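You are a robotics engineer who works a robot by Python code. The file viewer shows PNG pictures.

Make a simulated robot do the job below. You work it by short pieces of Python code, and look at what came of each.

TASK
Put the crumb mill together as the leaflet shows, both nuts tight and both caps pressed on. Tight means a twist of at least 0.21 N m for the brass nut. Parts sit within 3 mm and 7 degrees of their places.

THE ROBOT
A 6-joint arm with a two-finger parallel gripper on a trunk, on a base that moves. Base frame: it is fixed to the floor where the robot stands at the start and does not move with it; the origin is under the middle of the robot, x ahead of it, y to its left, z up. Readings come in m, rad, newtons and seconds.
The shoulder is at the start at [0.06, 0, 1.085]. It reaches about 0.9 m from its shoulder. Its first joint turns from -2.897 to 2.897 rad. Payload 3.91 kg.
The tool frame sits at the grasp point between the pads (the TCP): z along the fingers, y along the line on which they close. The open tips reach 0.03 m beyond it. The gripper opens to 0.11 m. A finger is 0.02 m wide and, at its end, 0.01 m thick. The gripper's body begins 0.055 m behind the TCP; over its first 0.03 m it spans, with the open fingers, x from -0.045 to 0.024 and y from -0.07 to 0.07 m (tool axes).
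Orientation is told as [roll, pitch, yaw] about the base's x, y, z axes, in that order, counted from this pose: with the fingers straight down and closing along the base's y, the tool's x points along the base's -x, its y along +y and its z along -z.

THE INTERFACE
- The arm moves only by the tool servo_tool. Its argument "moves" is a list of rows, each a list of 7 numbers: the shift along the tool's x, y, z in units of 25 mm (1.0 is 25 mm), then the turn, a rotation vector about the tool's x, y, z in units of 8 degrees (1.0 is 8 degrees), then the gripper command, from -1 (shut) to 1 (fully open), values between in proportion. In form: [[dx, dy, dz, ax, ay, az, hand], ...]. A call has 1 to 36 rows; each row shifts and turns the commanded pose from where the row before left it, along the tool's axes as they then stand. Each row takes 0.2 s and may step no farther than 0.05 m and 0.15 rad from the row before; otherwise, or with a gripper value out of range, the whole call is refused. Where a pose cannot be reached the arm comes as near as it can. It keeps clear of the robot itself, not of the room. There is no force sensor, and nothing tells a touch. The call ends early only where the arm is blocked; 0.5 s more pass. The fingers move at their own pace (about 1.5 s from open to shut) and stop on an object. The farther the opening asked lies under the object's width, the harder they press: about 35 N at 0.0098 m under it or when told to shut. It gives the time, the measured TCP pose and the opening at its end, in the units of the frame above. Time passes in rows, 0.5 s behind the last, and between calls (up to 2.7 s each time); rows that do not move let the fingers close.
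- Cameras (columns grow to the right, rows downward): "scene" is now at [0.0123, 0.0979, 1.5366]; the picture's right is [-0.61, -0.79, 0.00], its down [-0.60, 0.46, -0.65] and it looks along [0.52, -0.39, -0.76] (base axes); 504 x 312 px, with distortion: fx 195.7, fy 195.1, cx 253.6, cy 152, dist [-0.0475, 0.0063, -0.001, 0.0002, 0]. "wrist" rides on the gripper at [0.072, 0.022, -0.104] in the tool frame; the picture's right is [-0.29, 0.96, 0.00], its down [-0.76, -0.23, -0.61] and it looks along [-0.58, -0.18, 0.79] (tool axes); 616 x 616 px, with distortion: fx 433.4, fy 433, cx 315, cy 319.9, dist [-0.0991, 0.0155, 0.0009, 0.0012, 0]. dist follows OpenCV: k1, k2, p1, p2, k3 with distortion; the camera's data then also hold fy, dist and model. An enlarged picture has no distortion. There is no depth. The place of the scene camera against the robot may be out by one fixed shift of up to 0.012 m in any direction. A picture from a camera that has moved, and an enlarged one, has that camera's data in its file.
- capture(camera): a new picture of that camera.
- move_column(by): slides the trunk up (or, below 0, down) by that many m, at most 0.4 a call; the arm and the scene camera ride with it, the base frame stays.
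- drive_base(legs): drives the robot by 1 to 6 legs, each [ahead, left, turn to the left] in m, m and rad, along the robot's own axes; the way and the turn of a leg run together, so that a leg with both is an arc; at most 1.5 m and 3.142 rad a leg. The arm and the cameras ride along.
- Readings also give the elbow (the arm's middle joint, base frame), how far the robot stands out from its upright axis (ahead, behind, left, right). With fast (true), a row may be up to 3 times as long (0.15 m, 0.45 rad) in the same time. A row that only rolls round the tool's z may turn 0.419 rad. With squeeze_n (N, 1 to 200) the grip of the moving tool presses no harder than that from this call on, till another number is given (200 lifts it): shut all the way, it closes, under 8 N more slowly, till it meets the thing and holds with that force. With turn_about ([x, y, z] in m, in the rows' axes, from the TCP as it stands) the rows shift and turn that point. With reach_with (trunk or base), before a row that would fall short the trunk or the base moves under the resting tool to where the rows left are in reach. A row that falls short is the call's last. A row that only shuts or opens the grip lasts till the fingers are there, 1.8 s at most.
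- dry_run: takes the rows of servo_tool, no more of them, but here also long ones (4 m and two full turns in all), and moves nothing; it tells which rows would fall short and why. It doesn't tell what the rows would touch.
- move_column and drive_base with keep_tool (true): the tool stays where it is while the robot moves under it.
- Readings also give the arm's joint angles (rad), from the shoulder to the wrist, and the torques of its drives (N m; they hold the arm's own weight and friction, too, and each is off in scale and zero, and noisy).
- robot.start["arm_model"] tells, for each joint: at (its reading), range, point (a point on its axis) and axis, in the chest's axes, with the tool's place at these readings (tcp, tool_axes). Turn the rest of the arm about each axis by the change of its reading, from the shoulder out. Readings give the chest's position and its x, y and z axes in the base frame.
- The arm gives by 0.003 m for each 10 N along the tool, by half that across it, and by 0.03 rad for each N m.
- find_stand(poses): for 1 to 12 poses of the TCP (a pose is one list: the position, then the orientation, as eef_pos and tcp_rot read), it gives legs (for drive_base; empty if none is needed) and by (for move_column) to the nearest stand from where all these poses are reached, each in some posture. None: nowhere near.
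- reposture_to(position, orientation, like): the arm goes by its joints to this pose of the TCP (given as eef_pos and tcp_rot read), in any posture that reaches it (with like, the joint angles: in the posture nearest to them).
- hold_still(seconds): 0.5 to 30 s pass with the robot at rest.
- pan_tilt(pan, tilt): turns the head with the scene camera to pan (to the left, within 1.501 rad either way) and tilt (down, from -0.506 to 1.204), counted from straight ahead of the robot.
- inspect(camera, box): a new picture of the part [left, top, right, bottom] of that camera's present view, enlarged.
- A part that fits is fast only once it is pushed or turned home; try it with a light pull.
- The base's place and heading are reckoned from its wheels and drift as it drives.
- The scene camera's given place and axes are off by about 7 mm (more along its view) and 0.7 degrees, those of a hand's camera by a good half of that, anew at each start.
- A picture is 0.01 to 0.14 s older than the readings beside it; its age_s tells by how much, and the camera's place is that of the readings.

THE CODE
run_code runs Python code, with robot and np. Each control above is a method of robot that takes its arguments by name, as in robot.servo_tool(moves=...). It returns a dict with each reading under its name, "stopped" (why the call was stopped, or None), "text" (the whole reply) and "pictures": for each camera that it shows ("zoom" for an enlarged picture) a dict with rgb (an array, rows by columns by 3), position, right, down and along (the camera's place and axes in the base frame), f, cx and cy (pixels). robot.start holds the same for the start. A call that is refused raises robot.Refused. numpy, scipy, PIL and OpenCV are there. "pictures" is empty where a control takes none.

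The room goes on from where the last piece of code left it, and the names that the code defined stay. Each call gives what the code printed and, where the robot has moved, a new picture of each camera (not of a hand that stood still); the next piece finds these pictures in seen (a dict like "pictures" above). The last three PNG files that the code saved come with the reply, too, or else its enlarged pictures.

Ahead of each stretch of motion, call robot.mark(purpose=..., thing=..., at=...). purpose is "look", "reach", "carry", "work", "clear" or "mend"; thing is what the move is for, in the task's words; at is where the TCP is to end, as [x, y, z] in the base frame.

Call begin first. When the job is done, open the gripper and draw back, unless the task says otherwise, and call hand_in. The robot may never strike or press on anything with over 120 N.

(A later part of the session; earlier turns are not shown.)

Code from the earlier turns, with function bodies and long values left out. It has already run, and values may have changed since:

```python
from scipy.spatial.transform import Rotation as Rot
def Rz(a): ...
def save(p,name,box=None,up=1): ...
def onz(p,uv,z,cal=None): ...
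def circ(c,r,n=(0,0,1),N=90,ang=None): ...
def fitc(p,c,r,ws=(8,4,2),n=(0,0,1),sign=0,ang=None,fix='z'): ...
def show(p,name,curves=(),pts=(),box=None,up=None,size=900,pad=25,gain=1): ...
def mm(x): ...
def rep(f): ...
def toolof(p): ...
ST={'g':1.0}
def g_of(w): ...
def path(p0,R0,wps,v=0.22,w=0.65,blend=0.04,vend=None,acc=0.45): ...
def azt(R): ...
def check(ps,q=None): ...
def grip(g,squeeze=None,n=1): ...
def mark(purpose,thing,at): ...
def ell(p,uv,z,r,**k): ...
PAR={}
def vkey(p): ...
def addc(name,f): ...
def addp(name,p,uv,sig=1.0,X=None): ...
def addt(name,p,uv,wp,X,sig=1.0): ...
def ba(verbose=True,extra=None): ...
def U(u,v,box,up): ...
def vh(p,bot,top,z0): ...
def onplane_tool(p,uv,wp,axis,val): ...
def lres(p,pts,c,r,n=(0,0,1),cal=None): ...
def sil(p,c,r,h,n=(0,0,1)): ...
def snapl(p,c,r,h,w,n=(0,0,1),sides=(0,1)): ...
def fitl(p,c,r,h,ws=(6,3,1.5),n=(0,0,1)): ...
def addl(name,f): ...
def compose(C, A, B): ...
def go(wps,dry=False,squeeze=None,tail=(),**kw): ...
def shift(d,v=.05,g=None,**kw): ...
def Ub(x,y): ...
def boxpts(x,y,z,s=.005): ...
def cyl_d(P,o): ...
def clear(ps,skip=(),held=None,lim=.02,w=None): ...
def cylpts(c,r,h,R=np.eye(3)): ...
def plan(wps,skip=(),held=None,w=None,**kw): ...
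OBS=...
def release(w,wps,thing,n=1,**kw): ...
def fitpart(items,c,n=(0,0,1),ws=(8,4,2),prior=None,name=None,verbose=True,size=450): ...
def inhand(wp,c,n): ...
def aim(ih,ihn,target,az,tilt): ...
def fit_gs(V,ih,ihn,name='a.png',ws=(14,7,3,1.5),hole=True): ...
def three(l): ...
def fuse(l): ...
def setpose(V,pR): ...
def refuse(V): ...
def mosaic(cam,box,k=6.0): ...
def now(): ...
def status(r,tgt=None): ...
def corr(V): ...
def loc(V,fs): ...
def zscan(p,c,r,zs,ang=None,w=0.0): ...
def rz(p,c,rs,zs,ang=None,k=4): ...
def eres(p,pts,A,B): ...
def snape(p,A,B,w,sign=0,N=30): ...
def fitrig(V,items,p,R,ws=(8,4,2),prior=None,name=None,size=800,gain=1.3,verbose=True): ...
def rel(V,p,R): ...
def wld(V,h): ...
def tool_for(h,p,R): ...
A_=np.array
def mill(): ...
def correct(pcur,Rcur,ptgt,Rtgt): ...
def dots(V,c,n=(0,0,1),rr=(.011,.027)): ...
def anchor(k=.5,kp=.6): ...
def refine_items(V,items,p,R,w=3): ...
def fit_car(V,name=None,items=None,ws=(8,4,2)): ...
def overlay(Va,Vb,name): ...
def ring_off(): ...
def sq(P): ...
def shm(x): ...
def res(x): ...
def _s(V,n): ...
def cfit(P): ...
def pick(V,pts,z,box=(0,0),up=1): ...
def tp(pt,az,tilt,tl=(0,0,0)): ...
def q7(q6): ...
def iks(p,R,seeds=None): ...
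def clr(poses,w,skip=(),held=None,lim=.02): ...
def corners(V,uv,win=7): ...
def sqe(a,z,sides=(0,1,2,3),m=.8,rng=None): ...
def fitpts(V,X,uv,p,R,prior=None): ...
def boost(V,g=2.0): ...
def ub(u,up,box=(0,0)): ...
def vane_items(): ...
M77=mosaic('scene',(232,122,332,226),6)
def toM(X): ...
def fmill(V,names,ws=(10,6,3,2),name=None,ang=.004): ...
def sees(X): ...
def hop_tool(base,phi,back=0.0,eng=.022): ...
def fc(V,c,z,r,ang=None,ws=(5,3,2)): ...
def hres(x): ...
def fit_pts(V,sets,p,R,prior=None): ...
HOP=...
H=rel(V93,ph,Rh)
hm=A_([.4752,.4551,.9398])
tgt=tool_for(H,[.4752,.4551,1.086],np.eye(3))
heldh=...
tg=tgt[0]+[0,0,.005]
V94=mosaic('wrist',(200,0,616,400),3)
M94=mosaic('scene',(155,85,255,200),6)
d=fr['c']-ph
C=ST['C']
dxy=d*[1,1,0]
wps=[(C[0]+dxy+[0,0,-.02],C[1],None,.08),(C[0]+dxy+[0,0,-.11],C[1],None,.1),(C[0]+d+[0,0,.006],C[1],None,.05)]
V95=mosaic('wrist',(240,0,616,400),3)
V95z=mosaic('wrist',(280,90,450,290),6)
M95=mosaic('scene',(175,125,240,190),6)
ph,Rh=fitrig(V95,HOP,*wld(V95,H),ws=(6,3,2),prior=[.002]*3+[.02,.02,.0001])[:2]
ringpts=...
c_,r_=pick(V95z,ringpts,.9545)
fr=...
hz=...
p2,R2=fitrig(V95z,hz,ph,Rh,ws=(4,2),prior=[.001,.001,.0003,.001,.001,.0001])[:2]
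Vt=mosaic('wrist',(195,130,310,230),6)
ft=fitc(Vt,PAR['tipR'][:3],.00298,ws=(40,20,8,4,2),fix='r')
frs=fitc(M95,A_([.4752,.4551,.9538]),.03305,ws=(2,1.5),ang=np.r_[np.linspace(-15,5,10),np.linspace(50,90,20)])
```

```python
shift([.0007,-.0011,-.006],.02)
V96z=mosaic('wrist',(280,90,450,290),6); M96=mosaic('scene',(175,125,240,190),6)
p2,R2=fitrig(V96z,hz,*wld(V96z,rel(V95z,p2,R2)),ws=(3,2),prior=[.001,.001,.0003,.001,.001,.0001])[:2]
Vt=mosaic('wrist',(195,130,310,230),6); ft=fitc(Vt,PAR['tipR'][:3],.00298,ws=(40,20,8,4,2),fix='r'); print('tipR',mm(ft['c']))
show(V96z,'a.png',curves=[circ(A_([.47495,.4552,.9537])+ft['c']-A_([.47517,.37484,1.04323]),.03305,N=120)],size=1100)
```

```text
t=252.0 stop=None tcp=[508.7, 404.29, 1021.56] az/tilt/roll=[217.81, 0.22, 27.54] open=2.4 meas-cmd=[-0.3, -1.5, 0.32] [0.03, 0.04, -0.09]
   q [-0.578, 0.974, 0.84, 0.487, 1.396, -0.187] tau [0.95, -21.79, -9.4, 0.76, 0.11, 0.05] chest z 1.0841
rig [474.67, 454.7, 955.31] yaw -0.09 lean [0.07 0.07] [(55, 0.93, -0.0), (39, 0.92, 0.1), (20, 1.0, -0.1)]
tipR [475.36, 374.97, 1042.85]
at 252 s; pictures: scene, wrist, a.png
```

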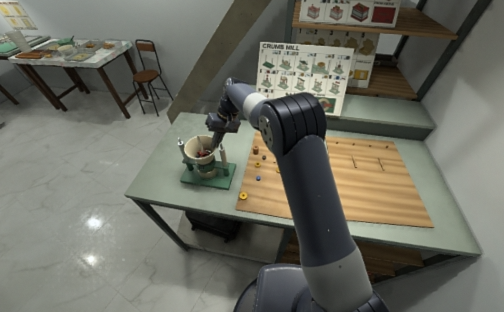

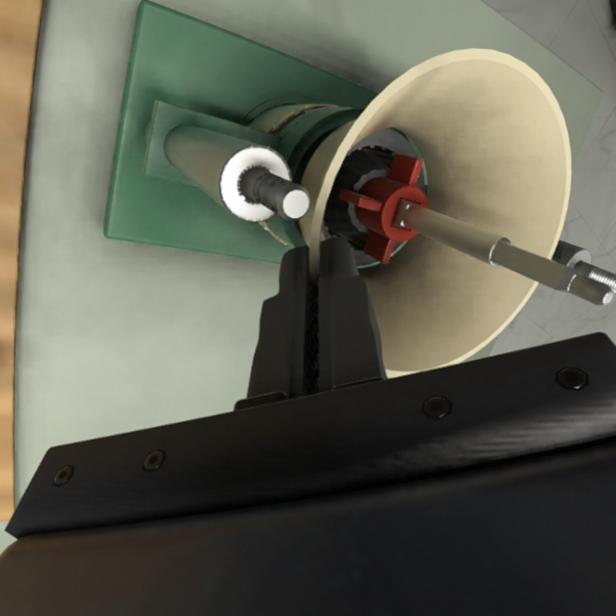

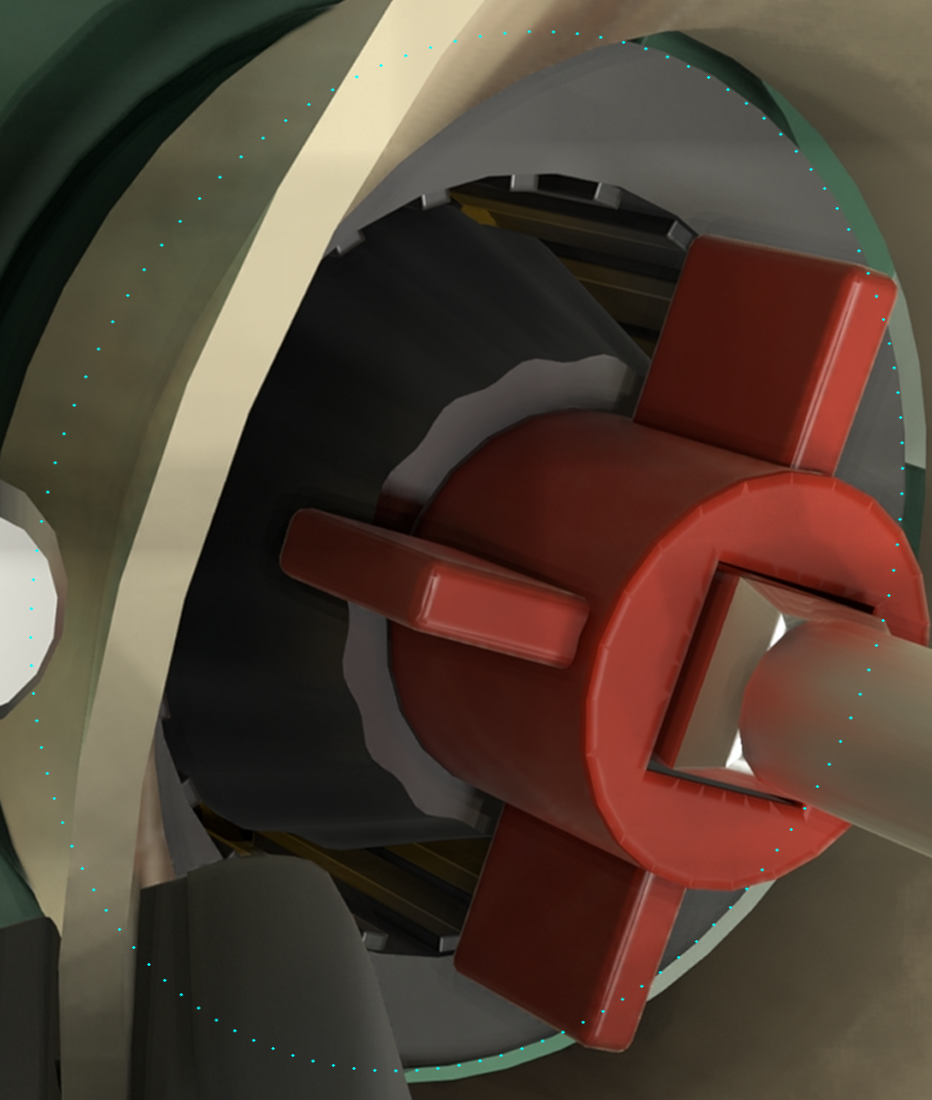

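```python
rg=[('c',A_([0,0,0.]),.03305,0,np.r_[np.linspace(0,14,10),np.linspace(36,56,15),np.linspace(92,112,15),np.linspace(128,165,25)])]
for z in (.9533,.9537):
    pr2,_=fitrig(V96z,rg,A_([.47514,.45533,z]),np.eye(3),ws=(4,2),prior=[.002,.002,.0001,1e-4,1e-4,1e-4])[:2]; print(mm(pr2-p2))
ps_,Rs_=fitrig(M96,[('c',A_([0,0,.0602]),.06015,0,np.r_[np.linspace(0,280,100)]),('c',A_([0,0,0.]),.03705,0,np.linspace(150,290,40))],p2,R2,ws=(3,2),prior=[.002]*3+[.002,.002,.0001])[:2]
for k,u in (('L',(56,203)),('R',(697,288))): print(k,mm(fitc(M96,PAR['tip'+k][:3],.00298,ws=(2,1.5))['c']))
```

```text
rig [474.98, 455.5, 953.29] yaw -0.00 lean [-0. -0.] [(42, 0.83, 0.0)]
[0.31, 0.8, -2.03]
rig [474.99, 455.13, 953.67] yaw 0.00 lean [ 0. -0.] [(39, 0.82, -0.1)]
[0.32, 0.43, -1.64]
rig [475.48, 454.83, 955.22] yaw -0.09 lean [0.1  0.11] [(97, 1.0, -0.0), (39, 1.0, 0.1)]
L [474.38, 535.0, 1043.38]
R [475.97, 374.99, 1043.38]
at 252 s; pictures: none, as the robot has not moved
```

```python
C=ST['C']; d=A_([.00025,.0005,0])
go([(C[0]+d+[0,0,-.0006],C[1],None,.005),(C[0]+d+[0,0,-.0148],C[1],None,.018)],blend=.0003)
V97=mosaic('wrist',(240,0,616,400),3); M97=mosaic('scene',(175,125,240,190),6)
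ph,Rh=fitrig(V97,HOP[:1]+HOP[2:],*wld(V97,H),ws=(6,3,2),prior=[.002]*3+[.02,.02,.0001])[:2]
overlay(V95,V97,'a.png'); save(M97,'b.png',up=2.5)
```

```text
t=253.3 stop=None tcp=[508.62, 404.57, 1006.96] az/tilt/roll=[217.77, 0.24, 27.51] open=2.4 meas-cmd=[-0.64, -1.72, 0.52] [0.0, 0.03, -0.13]
   q [-0.578, 0.991, 0.855, 0.49, 1.367, -0.201] tau [0.87, -22.18, -9.29, 0.75, 0.1, -0.02] chest z 1.0841
rig [474.69, 454.99, 940.43] yaw -0.13 lean [0.05 0.15] [(94, 0.97, -0.0), (21, 0.86, 0.1), (12, 0.83, -0.3)]
at 253 s; pictures: scene, wrist, a.png, b.png
```

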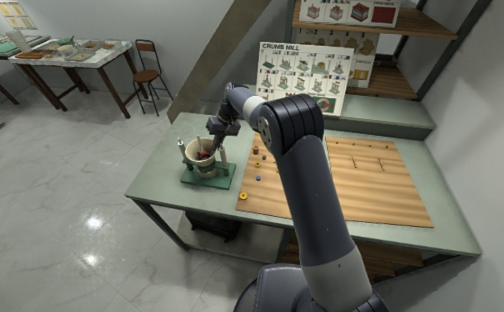

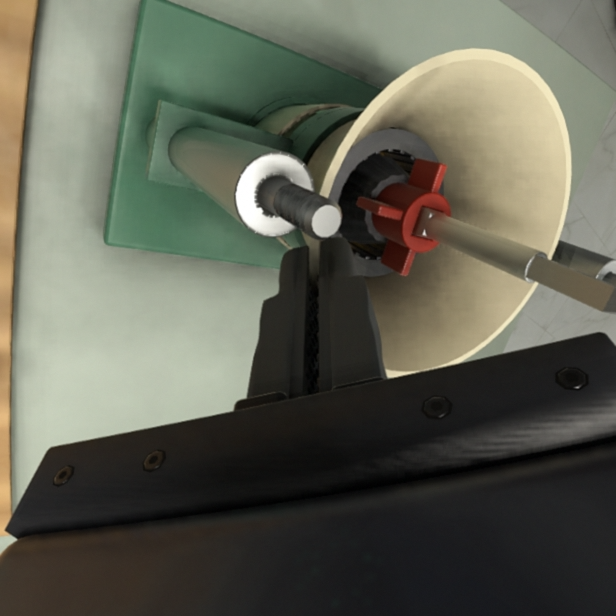

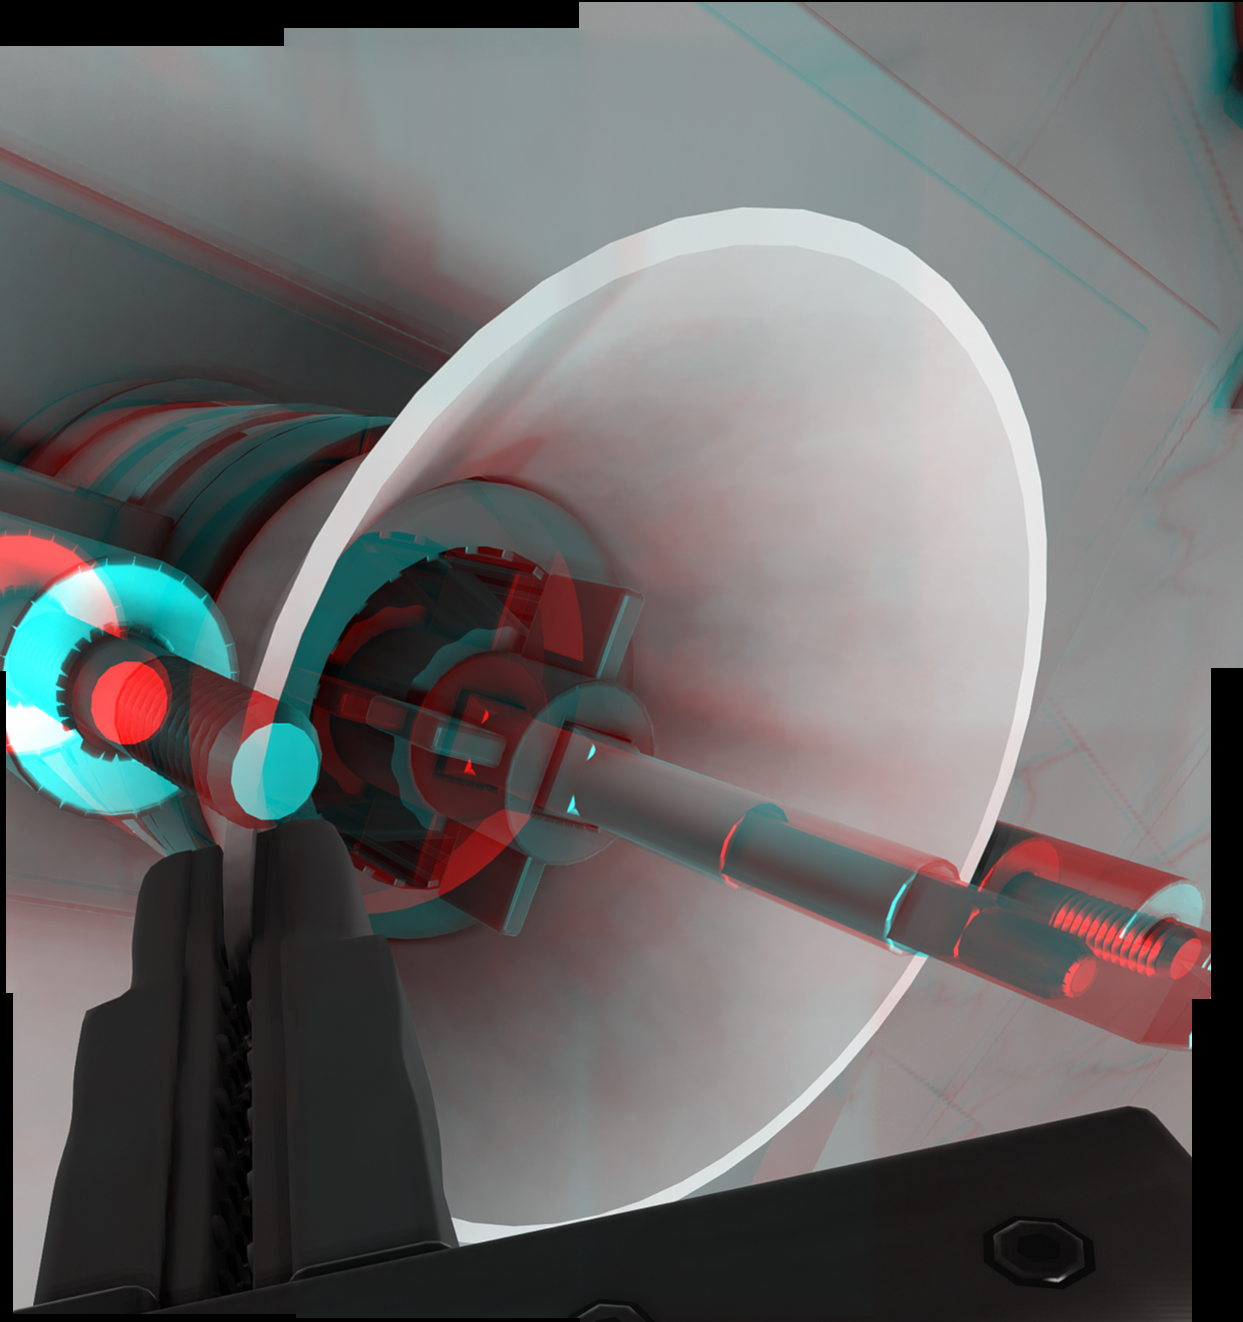

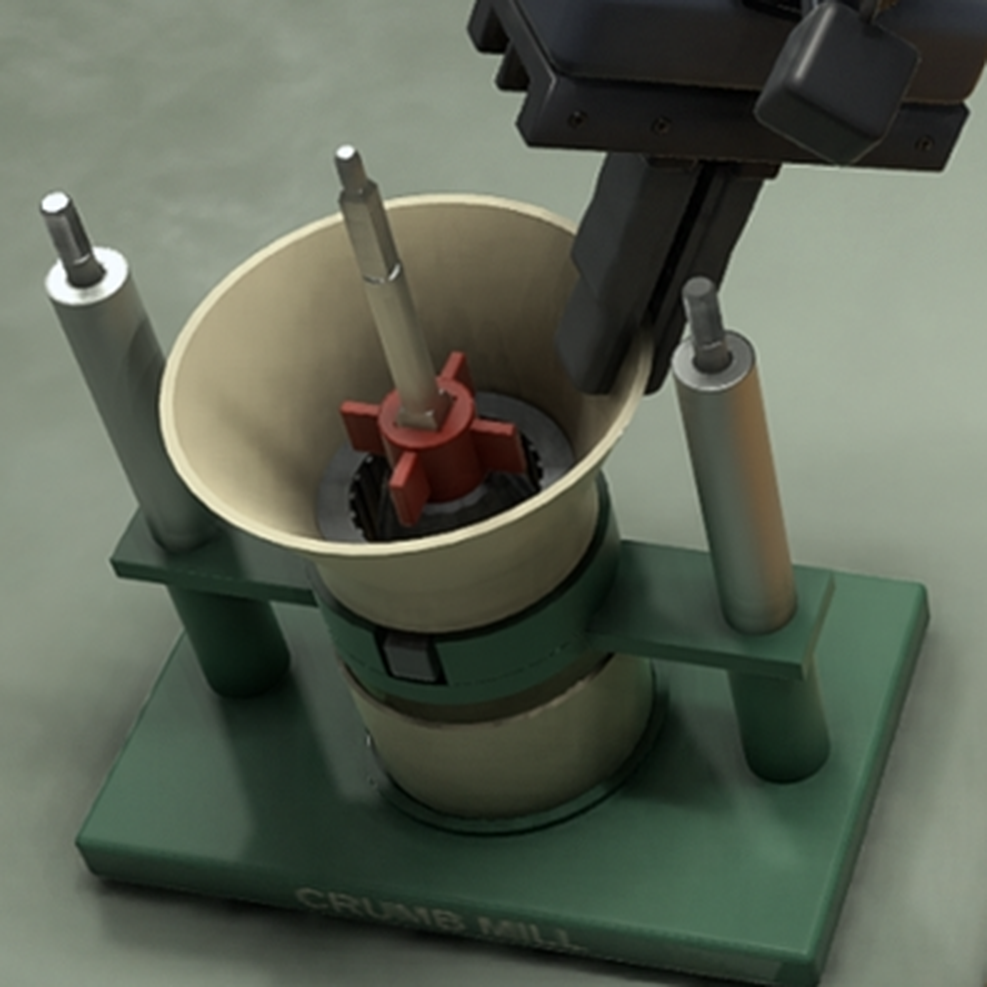

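```python
OBS['hopM']=(.4752,.4551,.0602,.985,1.0)
C=ST['C']; back=C[0]-C[1][:,2]*.05; wps=[(back,C[1],g_of(.016),.12),(back+[.012,-.03,.04],C[1],g_of(.024),.15)]
ps=path(*C,wps,blend=.015); clear(ps,w=.016,skip=('hopM',))
release(.014,wps,'hopper',blend=.015)
M98=mosaic('scene',(175,125,240,190),6)
ph,Rh=fitrig(M98,[('c',A_([0,0,.0602]),.06015,0,None),('c',A_([0,0,0.]),.03705,0,np.linspace(150,290,40))],hm,np.eye(3),ws=(3,2),prior=[.002]*3+[.02,.02,.0001],name='a.png')[:2]
bar=[(984,324),(1076,334),(1080,807),(974,795)]
for z in (.851,.853): print(z,sq([onz(M77,ub(u,2.4),z) for u in bar]),[mm(onz(M77,ub(u,2.4),z)) for u in [(1029,361),(1028,547),(1027,755)]])
print('foot',mm(onz(M77,ub((1077,819),2.4),.845)),mm(onz(M77,ub((1080,807),2.4),.852)))
print('rail',[mm(onz(M77,ub(u,2.4),.853)) for u in [(931,504),(955,506),(951,630),(924,627)]],[mm(onz(M77,ub(u,2.4),.845)) for u in [(949,641),(923,638)]])
save(M77,'b.png',box=(370,100,510,360),up=5)
```

```text
clearance mm: {'redM/finger': (14.8, 0.0)}
t=255.9 stop=None tcp=[535.06, 355.32, 1092.14] az/tilt/roll=[217.82, 0.06, 27.61] open=24.2 meas-cmd=[-0.51, -2.86, 1.35] [0.17, -0.03, -0.15]
   q [-0.485, 0.908, 0.744, 0.475, 1.58, -0.194] tau [1.13, -20.45, -9.67, 0.6, 0.23, 0.03] chest z 1.0841
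rig [475.64, 455.24, 939.14] yaw -0.00 lean [0.01 0.07] [(66, 1.0, -0.0), (40, 1.0, 0.0)]
0.851 ([622.09, 59.68, 851.0], array([ 30.3 , 191.48,  30.29, 191.99]), np.float64(1.17)) [[703.06, 61.56, 851.0], [622.56, 59.85, 851.0], [542.65, 58.12, 851.0]]
0.853 ([620.37, 60.0, 853.0], array([ 30.21, 190.92,  30.2 , 191.43]), np.float64(1.17)) [[701.11, 61.87, 853.0], [620.84, 60.17, 853.0], [541.16, 58.44, 853.0]]
foot [526.89, 42.31, 845.0] [526.25, 42.79, 852.0]
rail [[632.96, 90.64, 853.0], [633.52, 83.17, 853.0], [583.59, 82.28, 853.0], [583.24, 90.38, 853.0]] [[585.65, 81.7, 845.0], [585.35, 89.57, 845.0]]
at 256 s; pictures: scene, wrist, a.png, b.png
```

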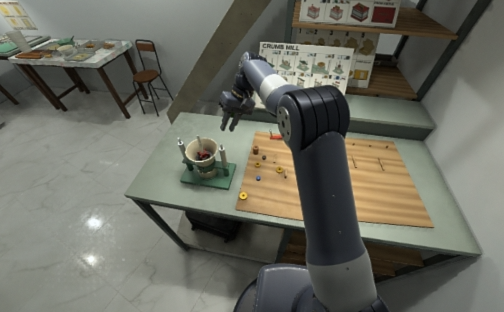

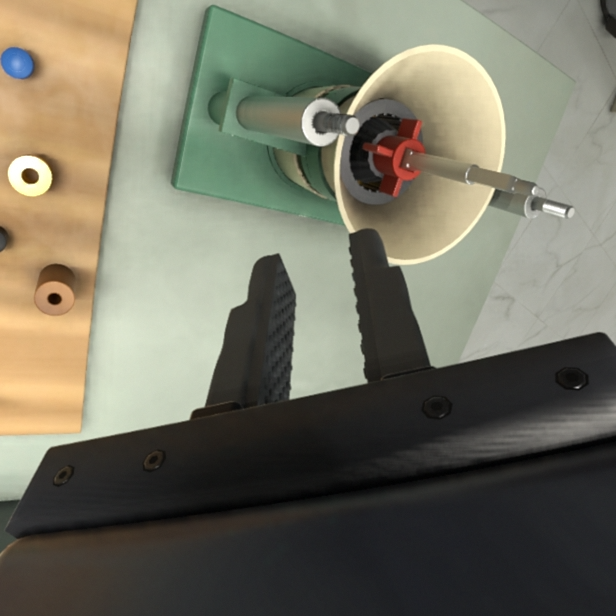

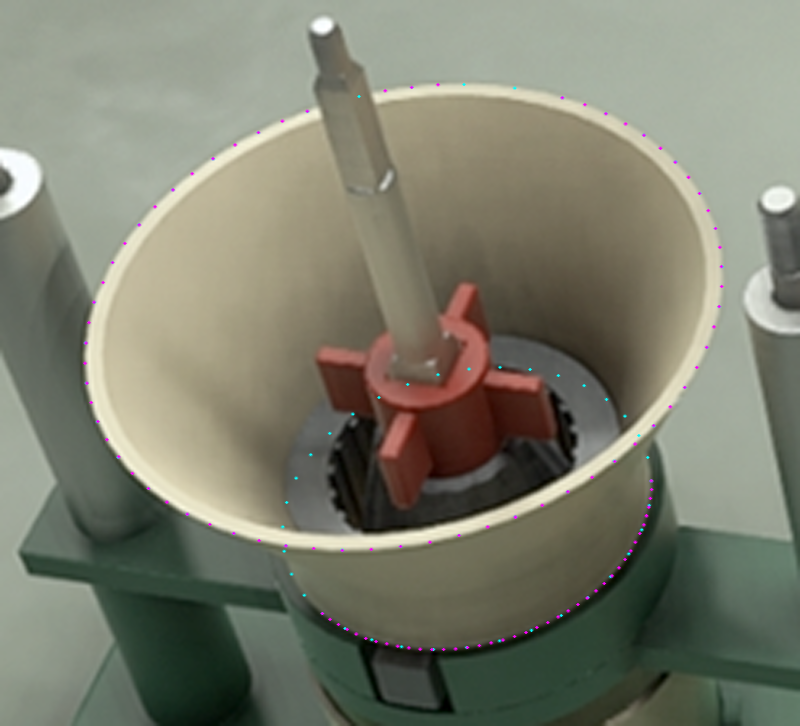

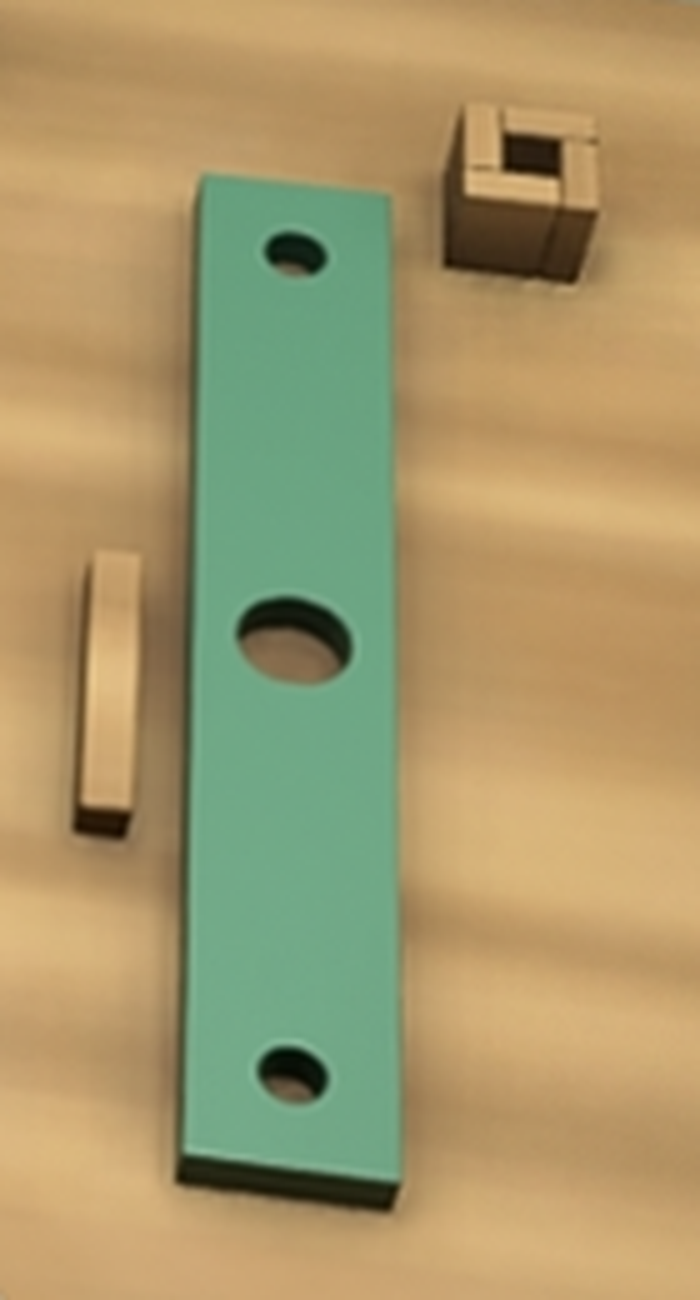

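```python
OBS['rail1']=(.630,.0865,.005,0,.854); OBS['block']=(.721,.0265,.015,0,.864)
pb=A_([.6223,.0598,.8513]); yb=1.2
pg,Rg=tp(pb+Rz(yb)@A_([.029,0,-.005]),180+yb,0,(0,-.0003,.03))
anchor(kp=.5)
wps=[(A_([.60,.20,1.03]),Rot.from_rotvec(.5*Rot.from_matrix(Rg@ST['C'][1].T).as_rotvec()).as_matrix()@ST['C'][1],g_of(.036)),(pg+[0,.005,.06],Rg,g_of(.044)),(pg+[0,0,.016],Rg,g_of(.044),.08)]
ps=path(*ST['C'],wps,blend=.04); clear(ps); print(check(ps)[-1].round(2))
mark('reach','top bar',pg)
go(wps,blend=.04)
V99=mosaic('wrist',(200,0,460,420),4); save(V99,'a.png')
```

```text
clearance mm: {'rail1/finger': (10.1, 0.96), 'table/finger': (18.3, 0.96)}
[-0.1   1.09  0.96  0.    1.09  0.08  0.    0.02]
t=259.4 stop=None tcp=[651.75, 60.16, 892.17] az/tilt/roll=[181.41, 0.12, 0.28] open=43.2 meas-cmd=[0.47, -0.55, -0.13] [0.28, 0.12, 0.21]
   q [-0.101, 1.089, 0.962, 0.007, 1.091, 0.073] tau [0.85, -22.41, -7.98, 0.02, -0.02, 0.0] chest z 1.0844
at 259 s; pictures: scene, wrist, a.png
```

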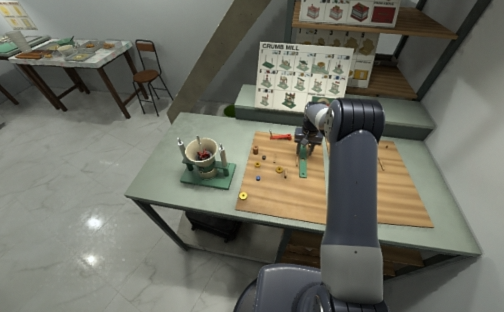

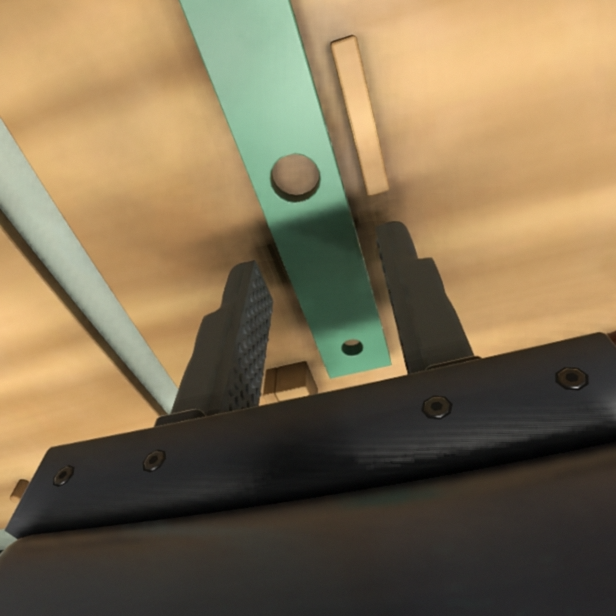

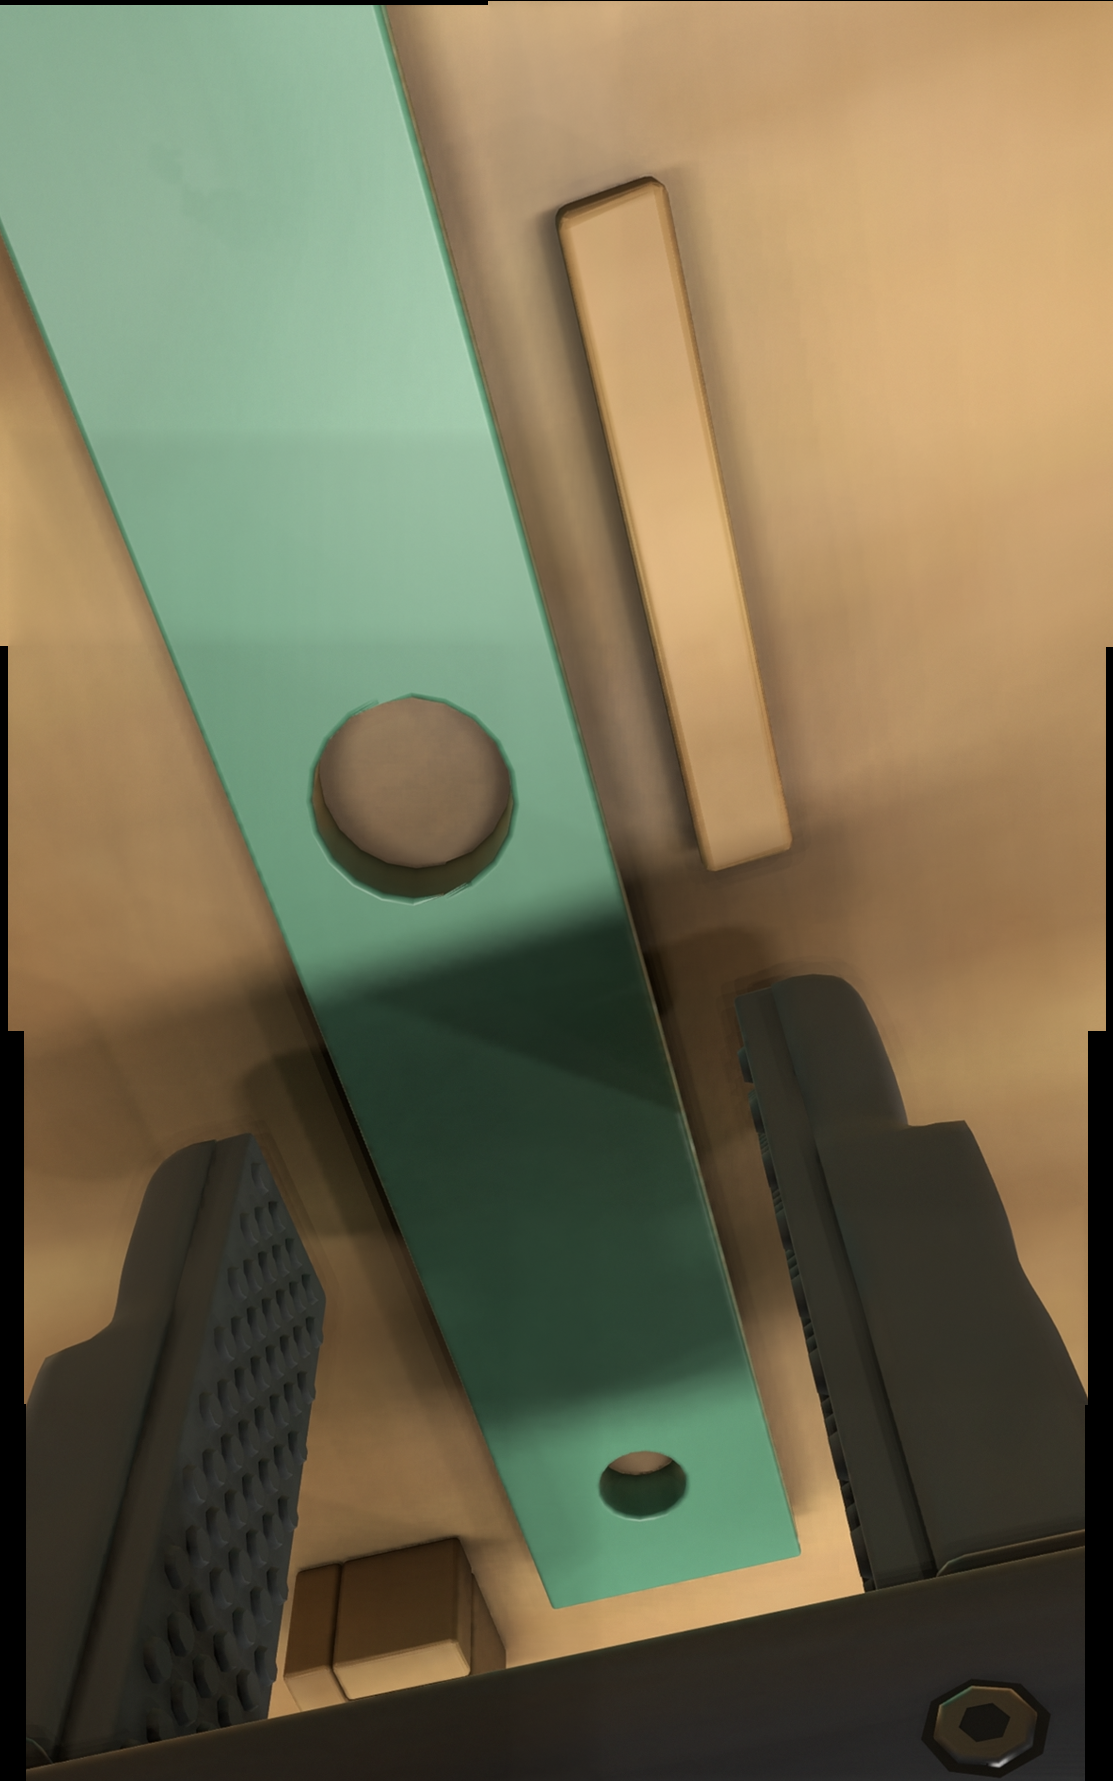

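```python
for z in (.8505,.8515):
    f1=fitc(V99,onz(V99,(413,798),z),.0085,ws=(5,3,2)); f2=fitc(V99,onz(V99,(643,1485),z),.0048,ws=(4,2))
    print(z,mm(f1['c']),round(f1['r']*1e3,2),mm(f2['c']),round(f2['r']*1e3,2),np.linalg.norm(f1['c']-f2['c']))
    print('  ',[mm(onz(V99,u,z)) for u in [(553,1609),(801,1555),(0,222),(384,10)]])
for z in (.844,.845,.846):
    f3=fitc(V99,np.r_[f1['c'][:2],z],.0085,ws=(6,3,2),ang=np.linspace(-80,80,40)); print(z,mm(f3['c']),f3['r'])
print([mm(onz(V99,u,.853)) for u in [(710,870),(792,846)]])
```

```text
0.8505 [621.41, 59.33, 850.5] 8.85 [703.29, 61.09, 850.5] 4.95 0.08190536310056458
   [[719.82, 46.28, 850.5], [719.14, 76.64, 850.5], [573.51, 43.23, 850.5], [569.61, 73.53, 850.5]]
0.8515 [621.09, 59.47, 851.5] 8.8 [702.43, 61.21, 851.5] 4.92 0.08135929036507185
   [[718.85, 46.51, 851.5], [718.17, 76.66, 851.5], [573.51, 43.47, 851.5], [569.63, 73.57, 851.5]]
0.844 [621.33, 59.33, 844.0] 0.008549536518234256
0.845 [621.0, 59.48, 845.0] 0.008517383170313041
0.846 [620.72, 59.6, 846.0] 0.008437959170497744
[[633.58, 82.8, 853.0], [633.41, 90.06, 853.0]]
at 259 s; pictures: none, as the robot has not moved
```

```python
zc=-.0006
BAR=[('c',A_([0,0,zc]),.0086,0,None,1),('c',A_([.08,0,zc]),.0048,0,None,1),('e',A_([-.045,-.015,zc]),A_([.09,-.015,zc]),0),('e',A_([-.045,.015,zc]),A_([.09,.015,zc]),0),('e',A_([.096,-.013,zc]),A_([.096,.013,zc]),0)]
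p,R=fitrig(V99,BAR,A_([.6208,.0596,.853]),Rz(1.2),ws=(8,5,3,2),prior=[.002]*3+[.003,.003,.01],name='a.png',size=1500)[:2]
M99=mosaic('scene',(285,130,325,185),6); 
t_,R_=toolof(V99)
tips=[t_+R_@A_([sx*.01,sy*.0216-.0003,.03]) for sx in (-1,1) for sy in (-1,1)]
show(M99,'b.png',curves=[A_(tips),circ(A_([.6223,.0598,.8513]),.0086)],size=1000,pad=80)
```

```text
rig [620.27, 59.86, 854.72] yaw 1.19 lean [0.15 0.06] [(64, 0.78, 0.1), (65, 0.94, 0.0), (29, 0.9, 0.2), (26, 0.31, 1.2), (30, 1.0, 0.3)]
at 259 s; pictures: a.png, b.png
```

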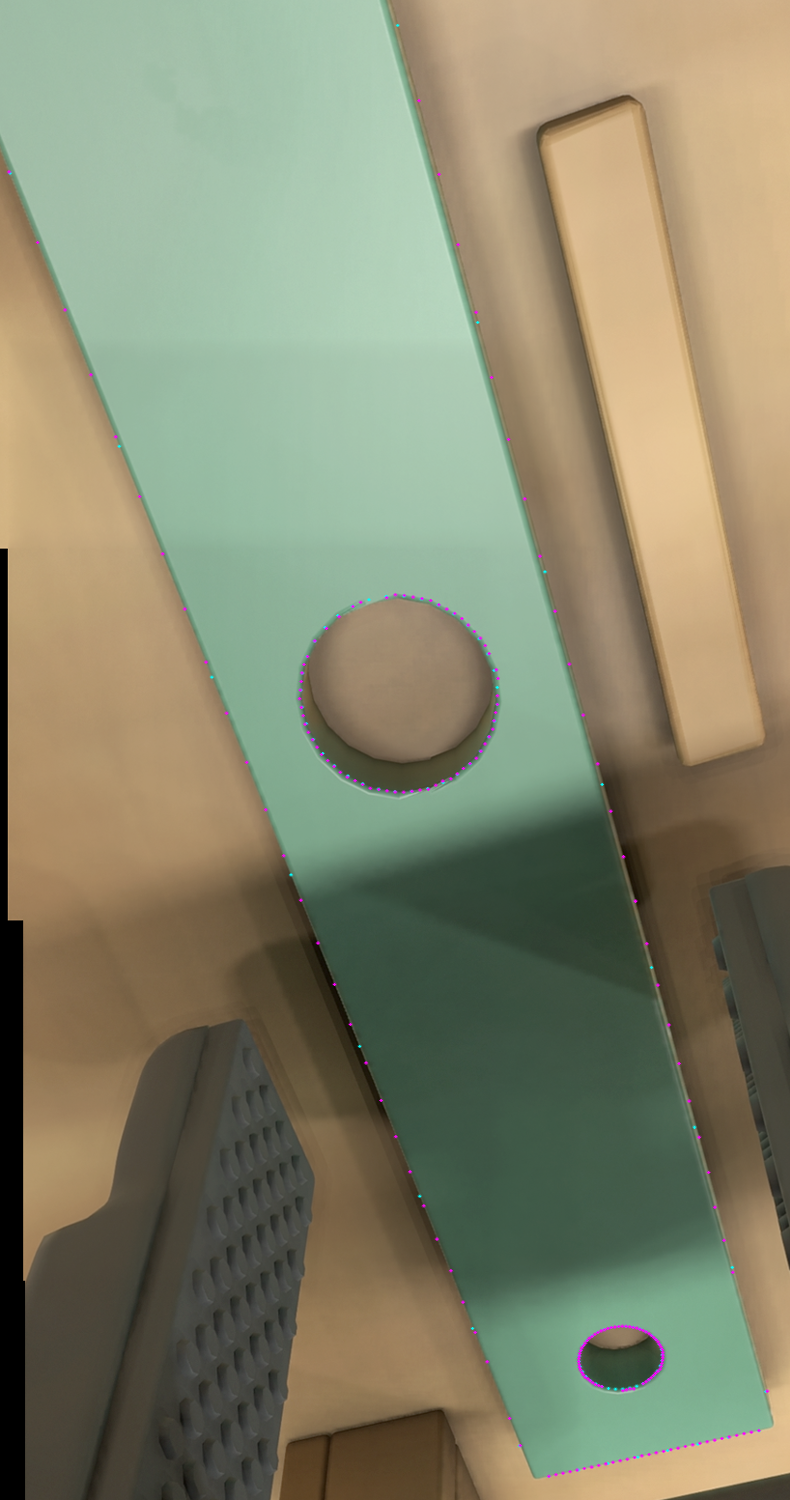

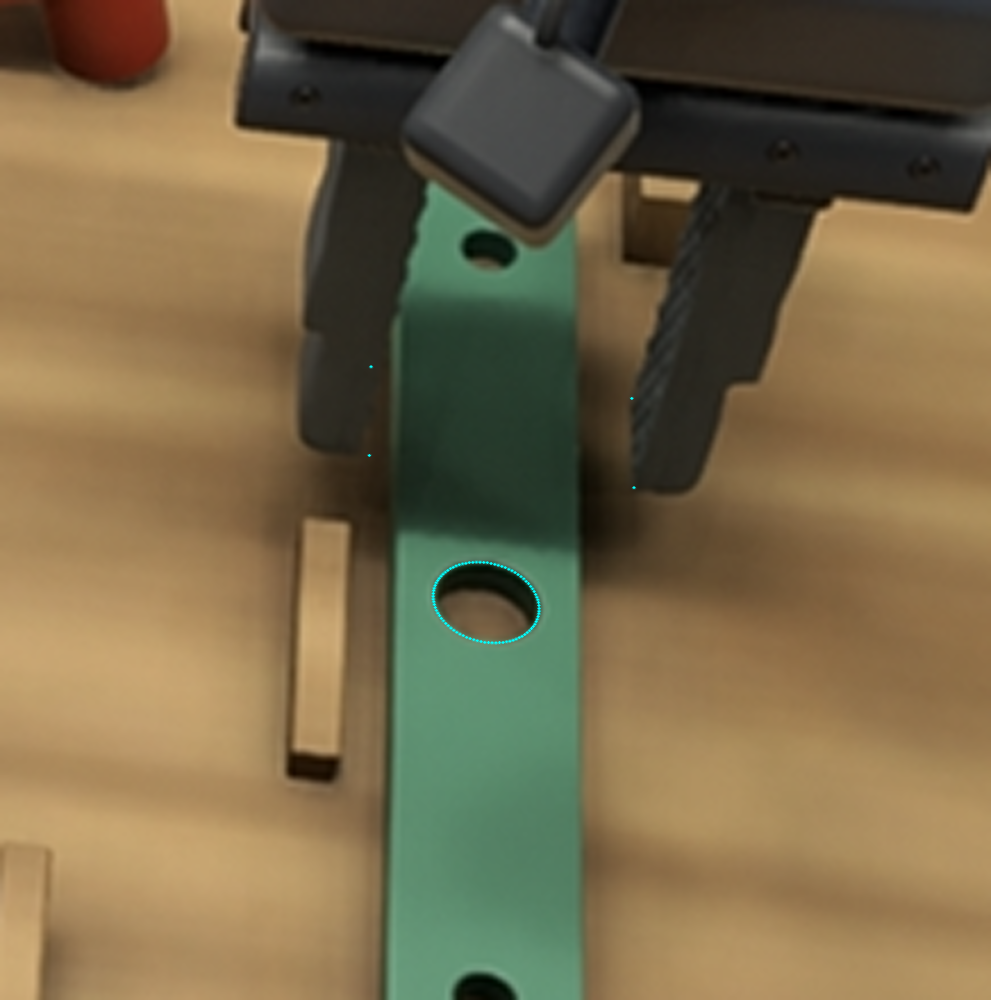

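```python
tpos,tR=toolof(V99)
want=p+Rz(1.19)@A_([.029,0,-.0063])-tR@A_([0,-.0003,.03]); d=want-tpos; print(mm(d))
C=ST['C']
go([(C[0]+d*[1,1,.4],C[1],g_of(.042),.05),(C[0]+d,C[1],g_of(.039),.04)],blend=.003,squeeze=200)
V100=mosaic('wrist',(170,0,460,420),4)
BAR=[('c',A_([0,0,zc]),.00845,0,None),('c',A_([.08,0,zc]),.0048,0,None),('e',A_([-.045,-.015,zc]),A_([.015,-.015,zc]),0),('e',A_([.06,-.015,zc]),A_([.078,-.015,zc]),0),('e',A_([-.045,.015,-.0074]),A_([.015,.015,-.0074]),0)]
p2,R2=fitrig(V100,BAR,p,Rz(1.19),ws=(12,8,5,3,2),prior=[.002]*3+[.003,.003,.01],name='a.png',size=1500)[:2]
print(mm(rel(V100,p2,R2)[0]),azt(toolof(V100)[1]))
```

```text
[-2.43, 0.46, -13.75]
t=260.4 stop=None tcp=[649.65, 62.25, 877.57] az/tilt/roll=[181.46, 0.2, 0.22] open=39.5 meas-cmd=[0.79, 1.09, -0.98] [0.22, 0.21, 0.26]
   q [-0.105, 1.11, 0.969, 0.005, 1.065, 0.077] tau [0.79, -22.46, -7.95, 0.04, 0.09, 0.02] chest z 1.0844
rig [620.31, 59.17, 853.29] yaw 1.33 lean [-0.05 -0.01] [(48, 0.5, 0.9), (67, 0.82, 0.1), (30, 1.0, -0.0), (30, 1.0, 0.3), (24, 0.96, -0.1)]
[29.32, -2.43, 24.37] (np.float64(181.46), np.float64(0.2), np.float64(0.22))
at 260 s; pictures: scene, wrist, a.png
```

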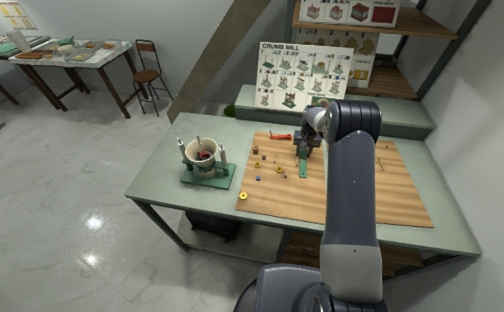

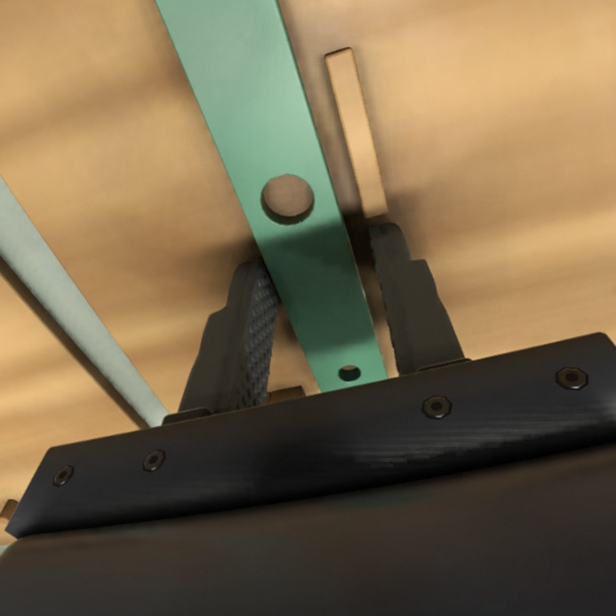

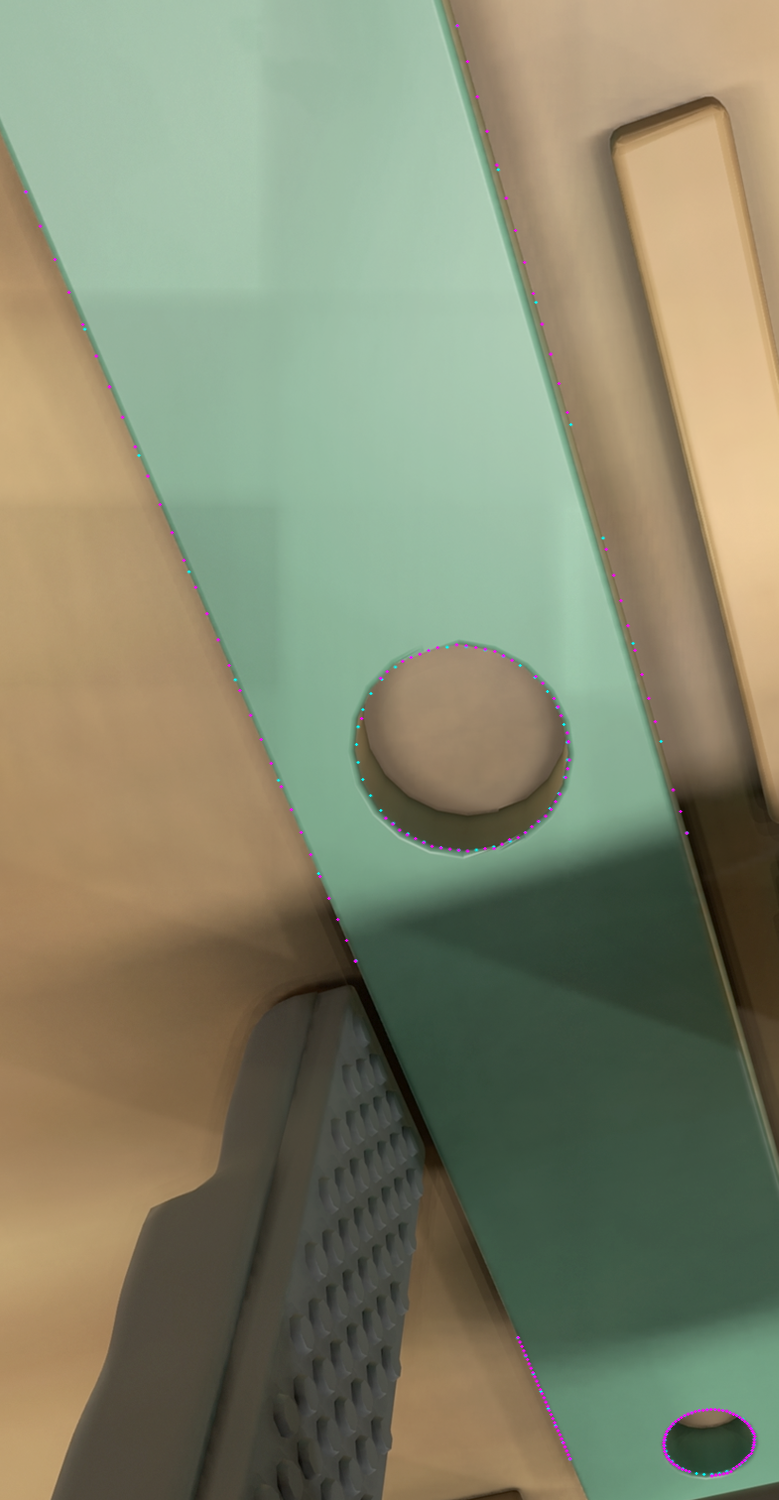

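```python
C=ST['C']
go([(C[0]+[0,-.0015,-.0005],C[1],g_of(.036),.02)],tail=[g_of(.0235)])
V101=mosaic('wrist',(170,0,460,420),4)
p2,R2=fitrig(V101,BAR,*wld(V101,(A_([.0293,-.0003,.0239]),rel(V100,p2,R2)[1])),ws=(12,8,5,3,2),prior=[.002]*3+[.003,.003,.01],name='a.png',size=1500)[:2]
H=rel(V101,p2,R2); print(mm(H[0]),azt(toolof(V101)[1]))
```

```text
t=261.1 stop=None tcp=[650.78, 60.32, 878.45] az/tilt/roll=[181.36, 0.15, 0.17] open=29.6 meas-cmd=[1.92, 0.66, 0.4] [0.17, 0.15, 0.16]
   q [-0.101, 1.112, 0.965, 0.005, 1.066, 0.075] tau [0.72, -20.65, -7.88, -0.05, -0.13, 0.0] chest z 1.0845
rig [621.16, 59.2, 853.98] yaw 1.69 lean [-0.3  -0.11] [(47, 0.74, 0.2), (68, 0.79, 0.1), (5, 0.0, 1.4), (30, 1.0, 0.3), (9, 0.33, -2.5)]
[29.58, -0.49, 24.54] (np.float64(181.36), np.float64(0.15), np.float64(0.17))
at 261 s; pictures: scene, wrist, a.png
```

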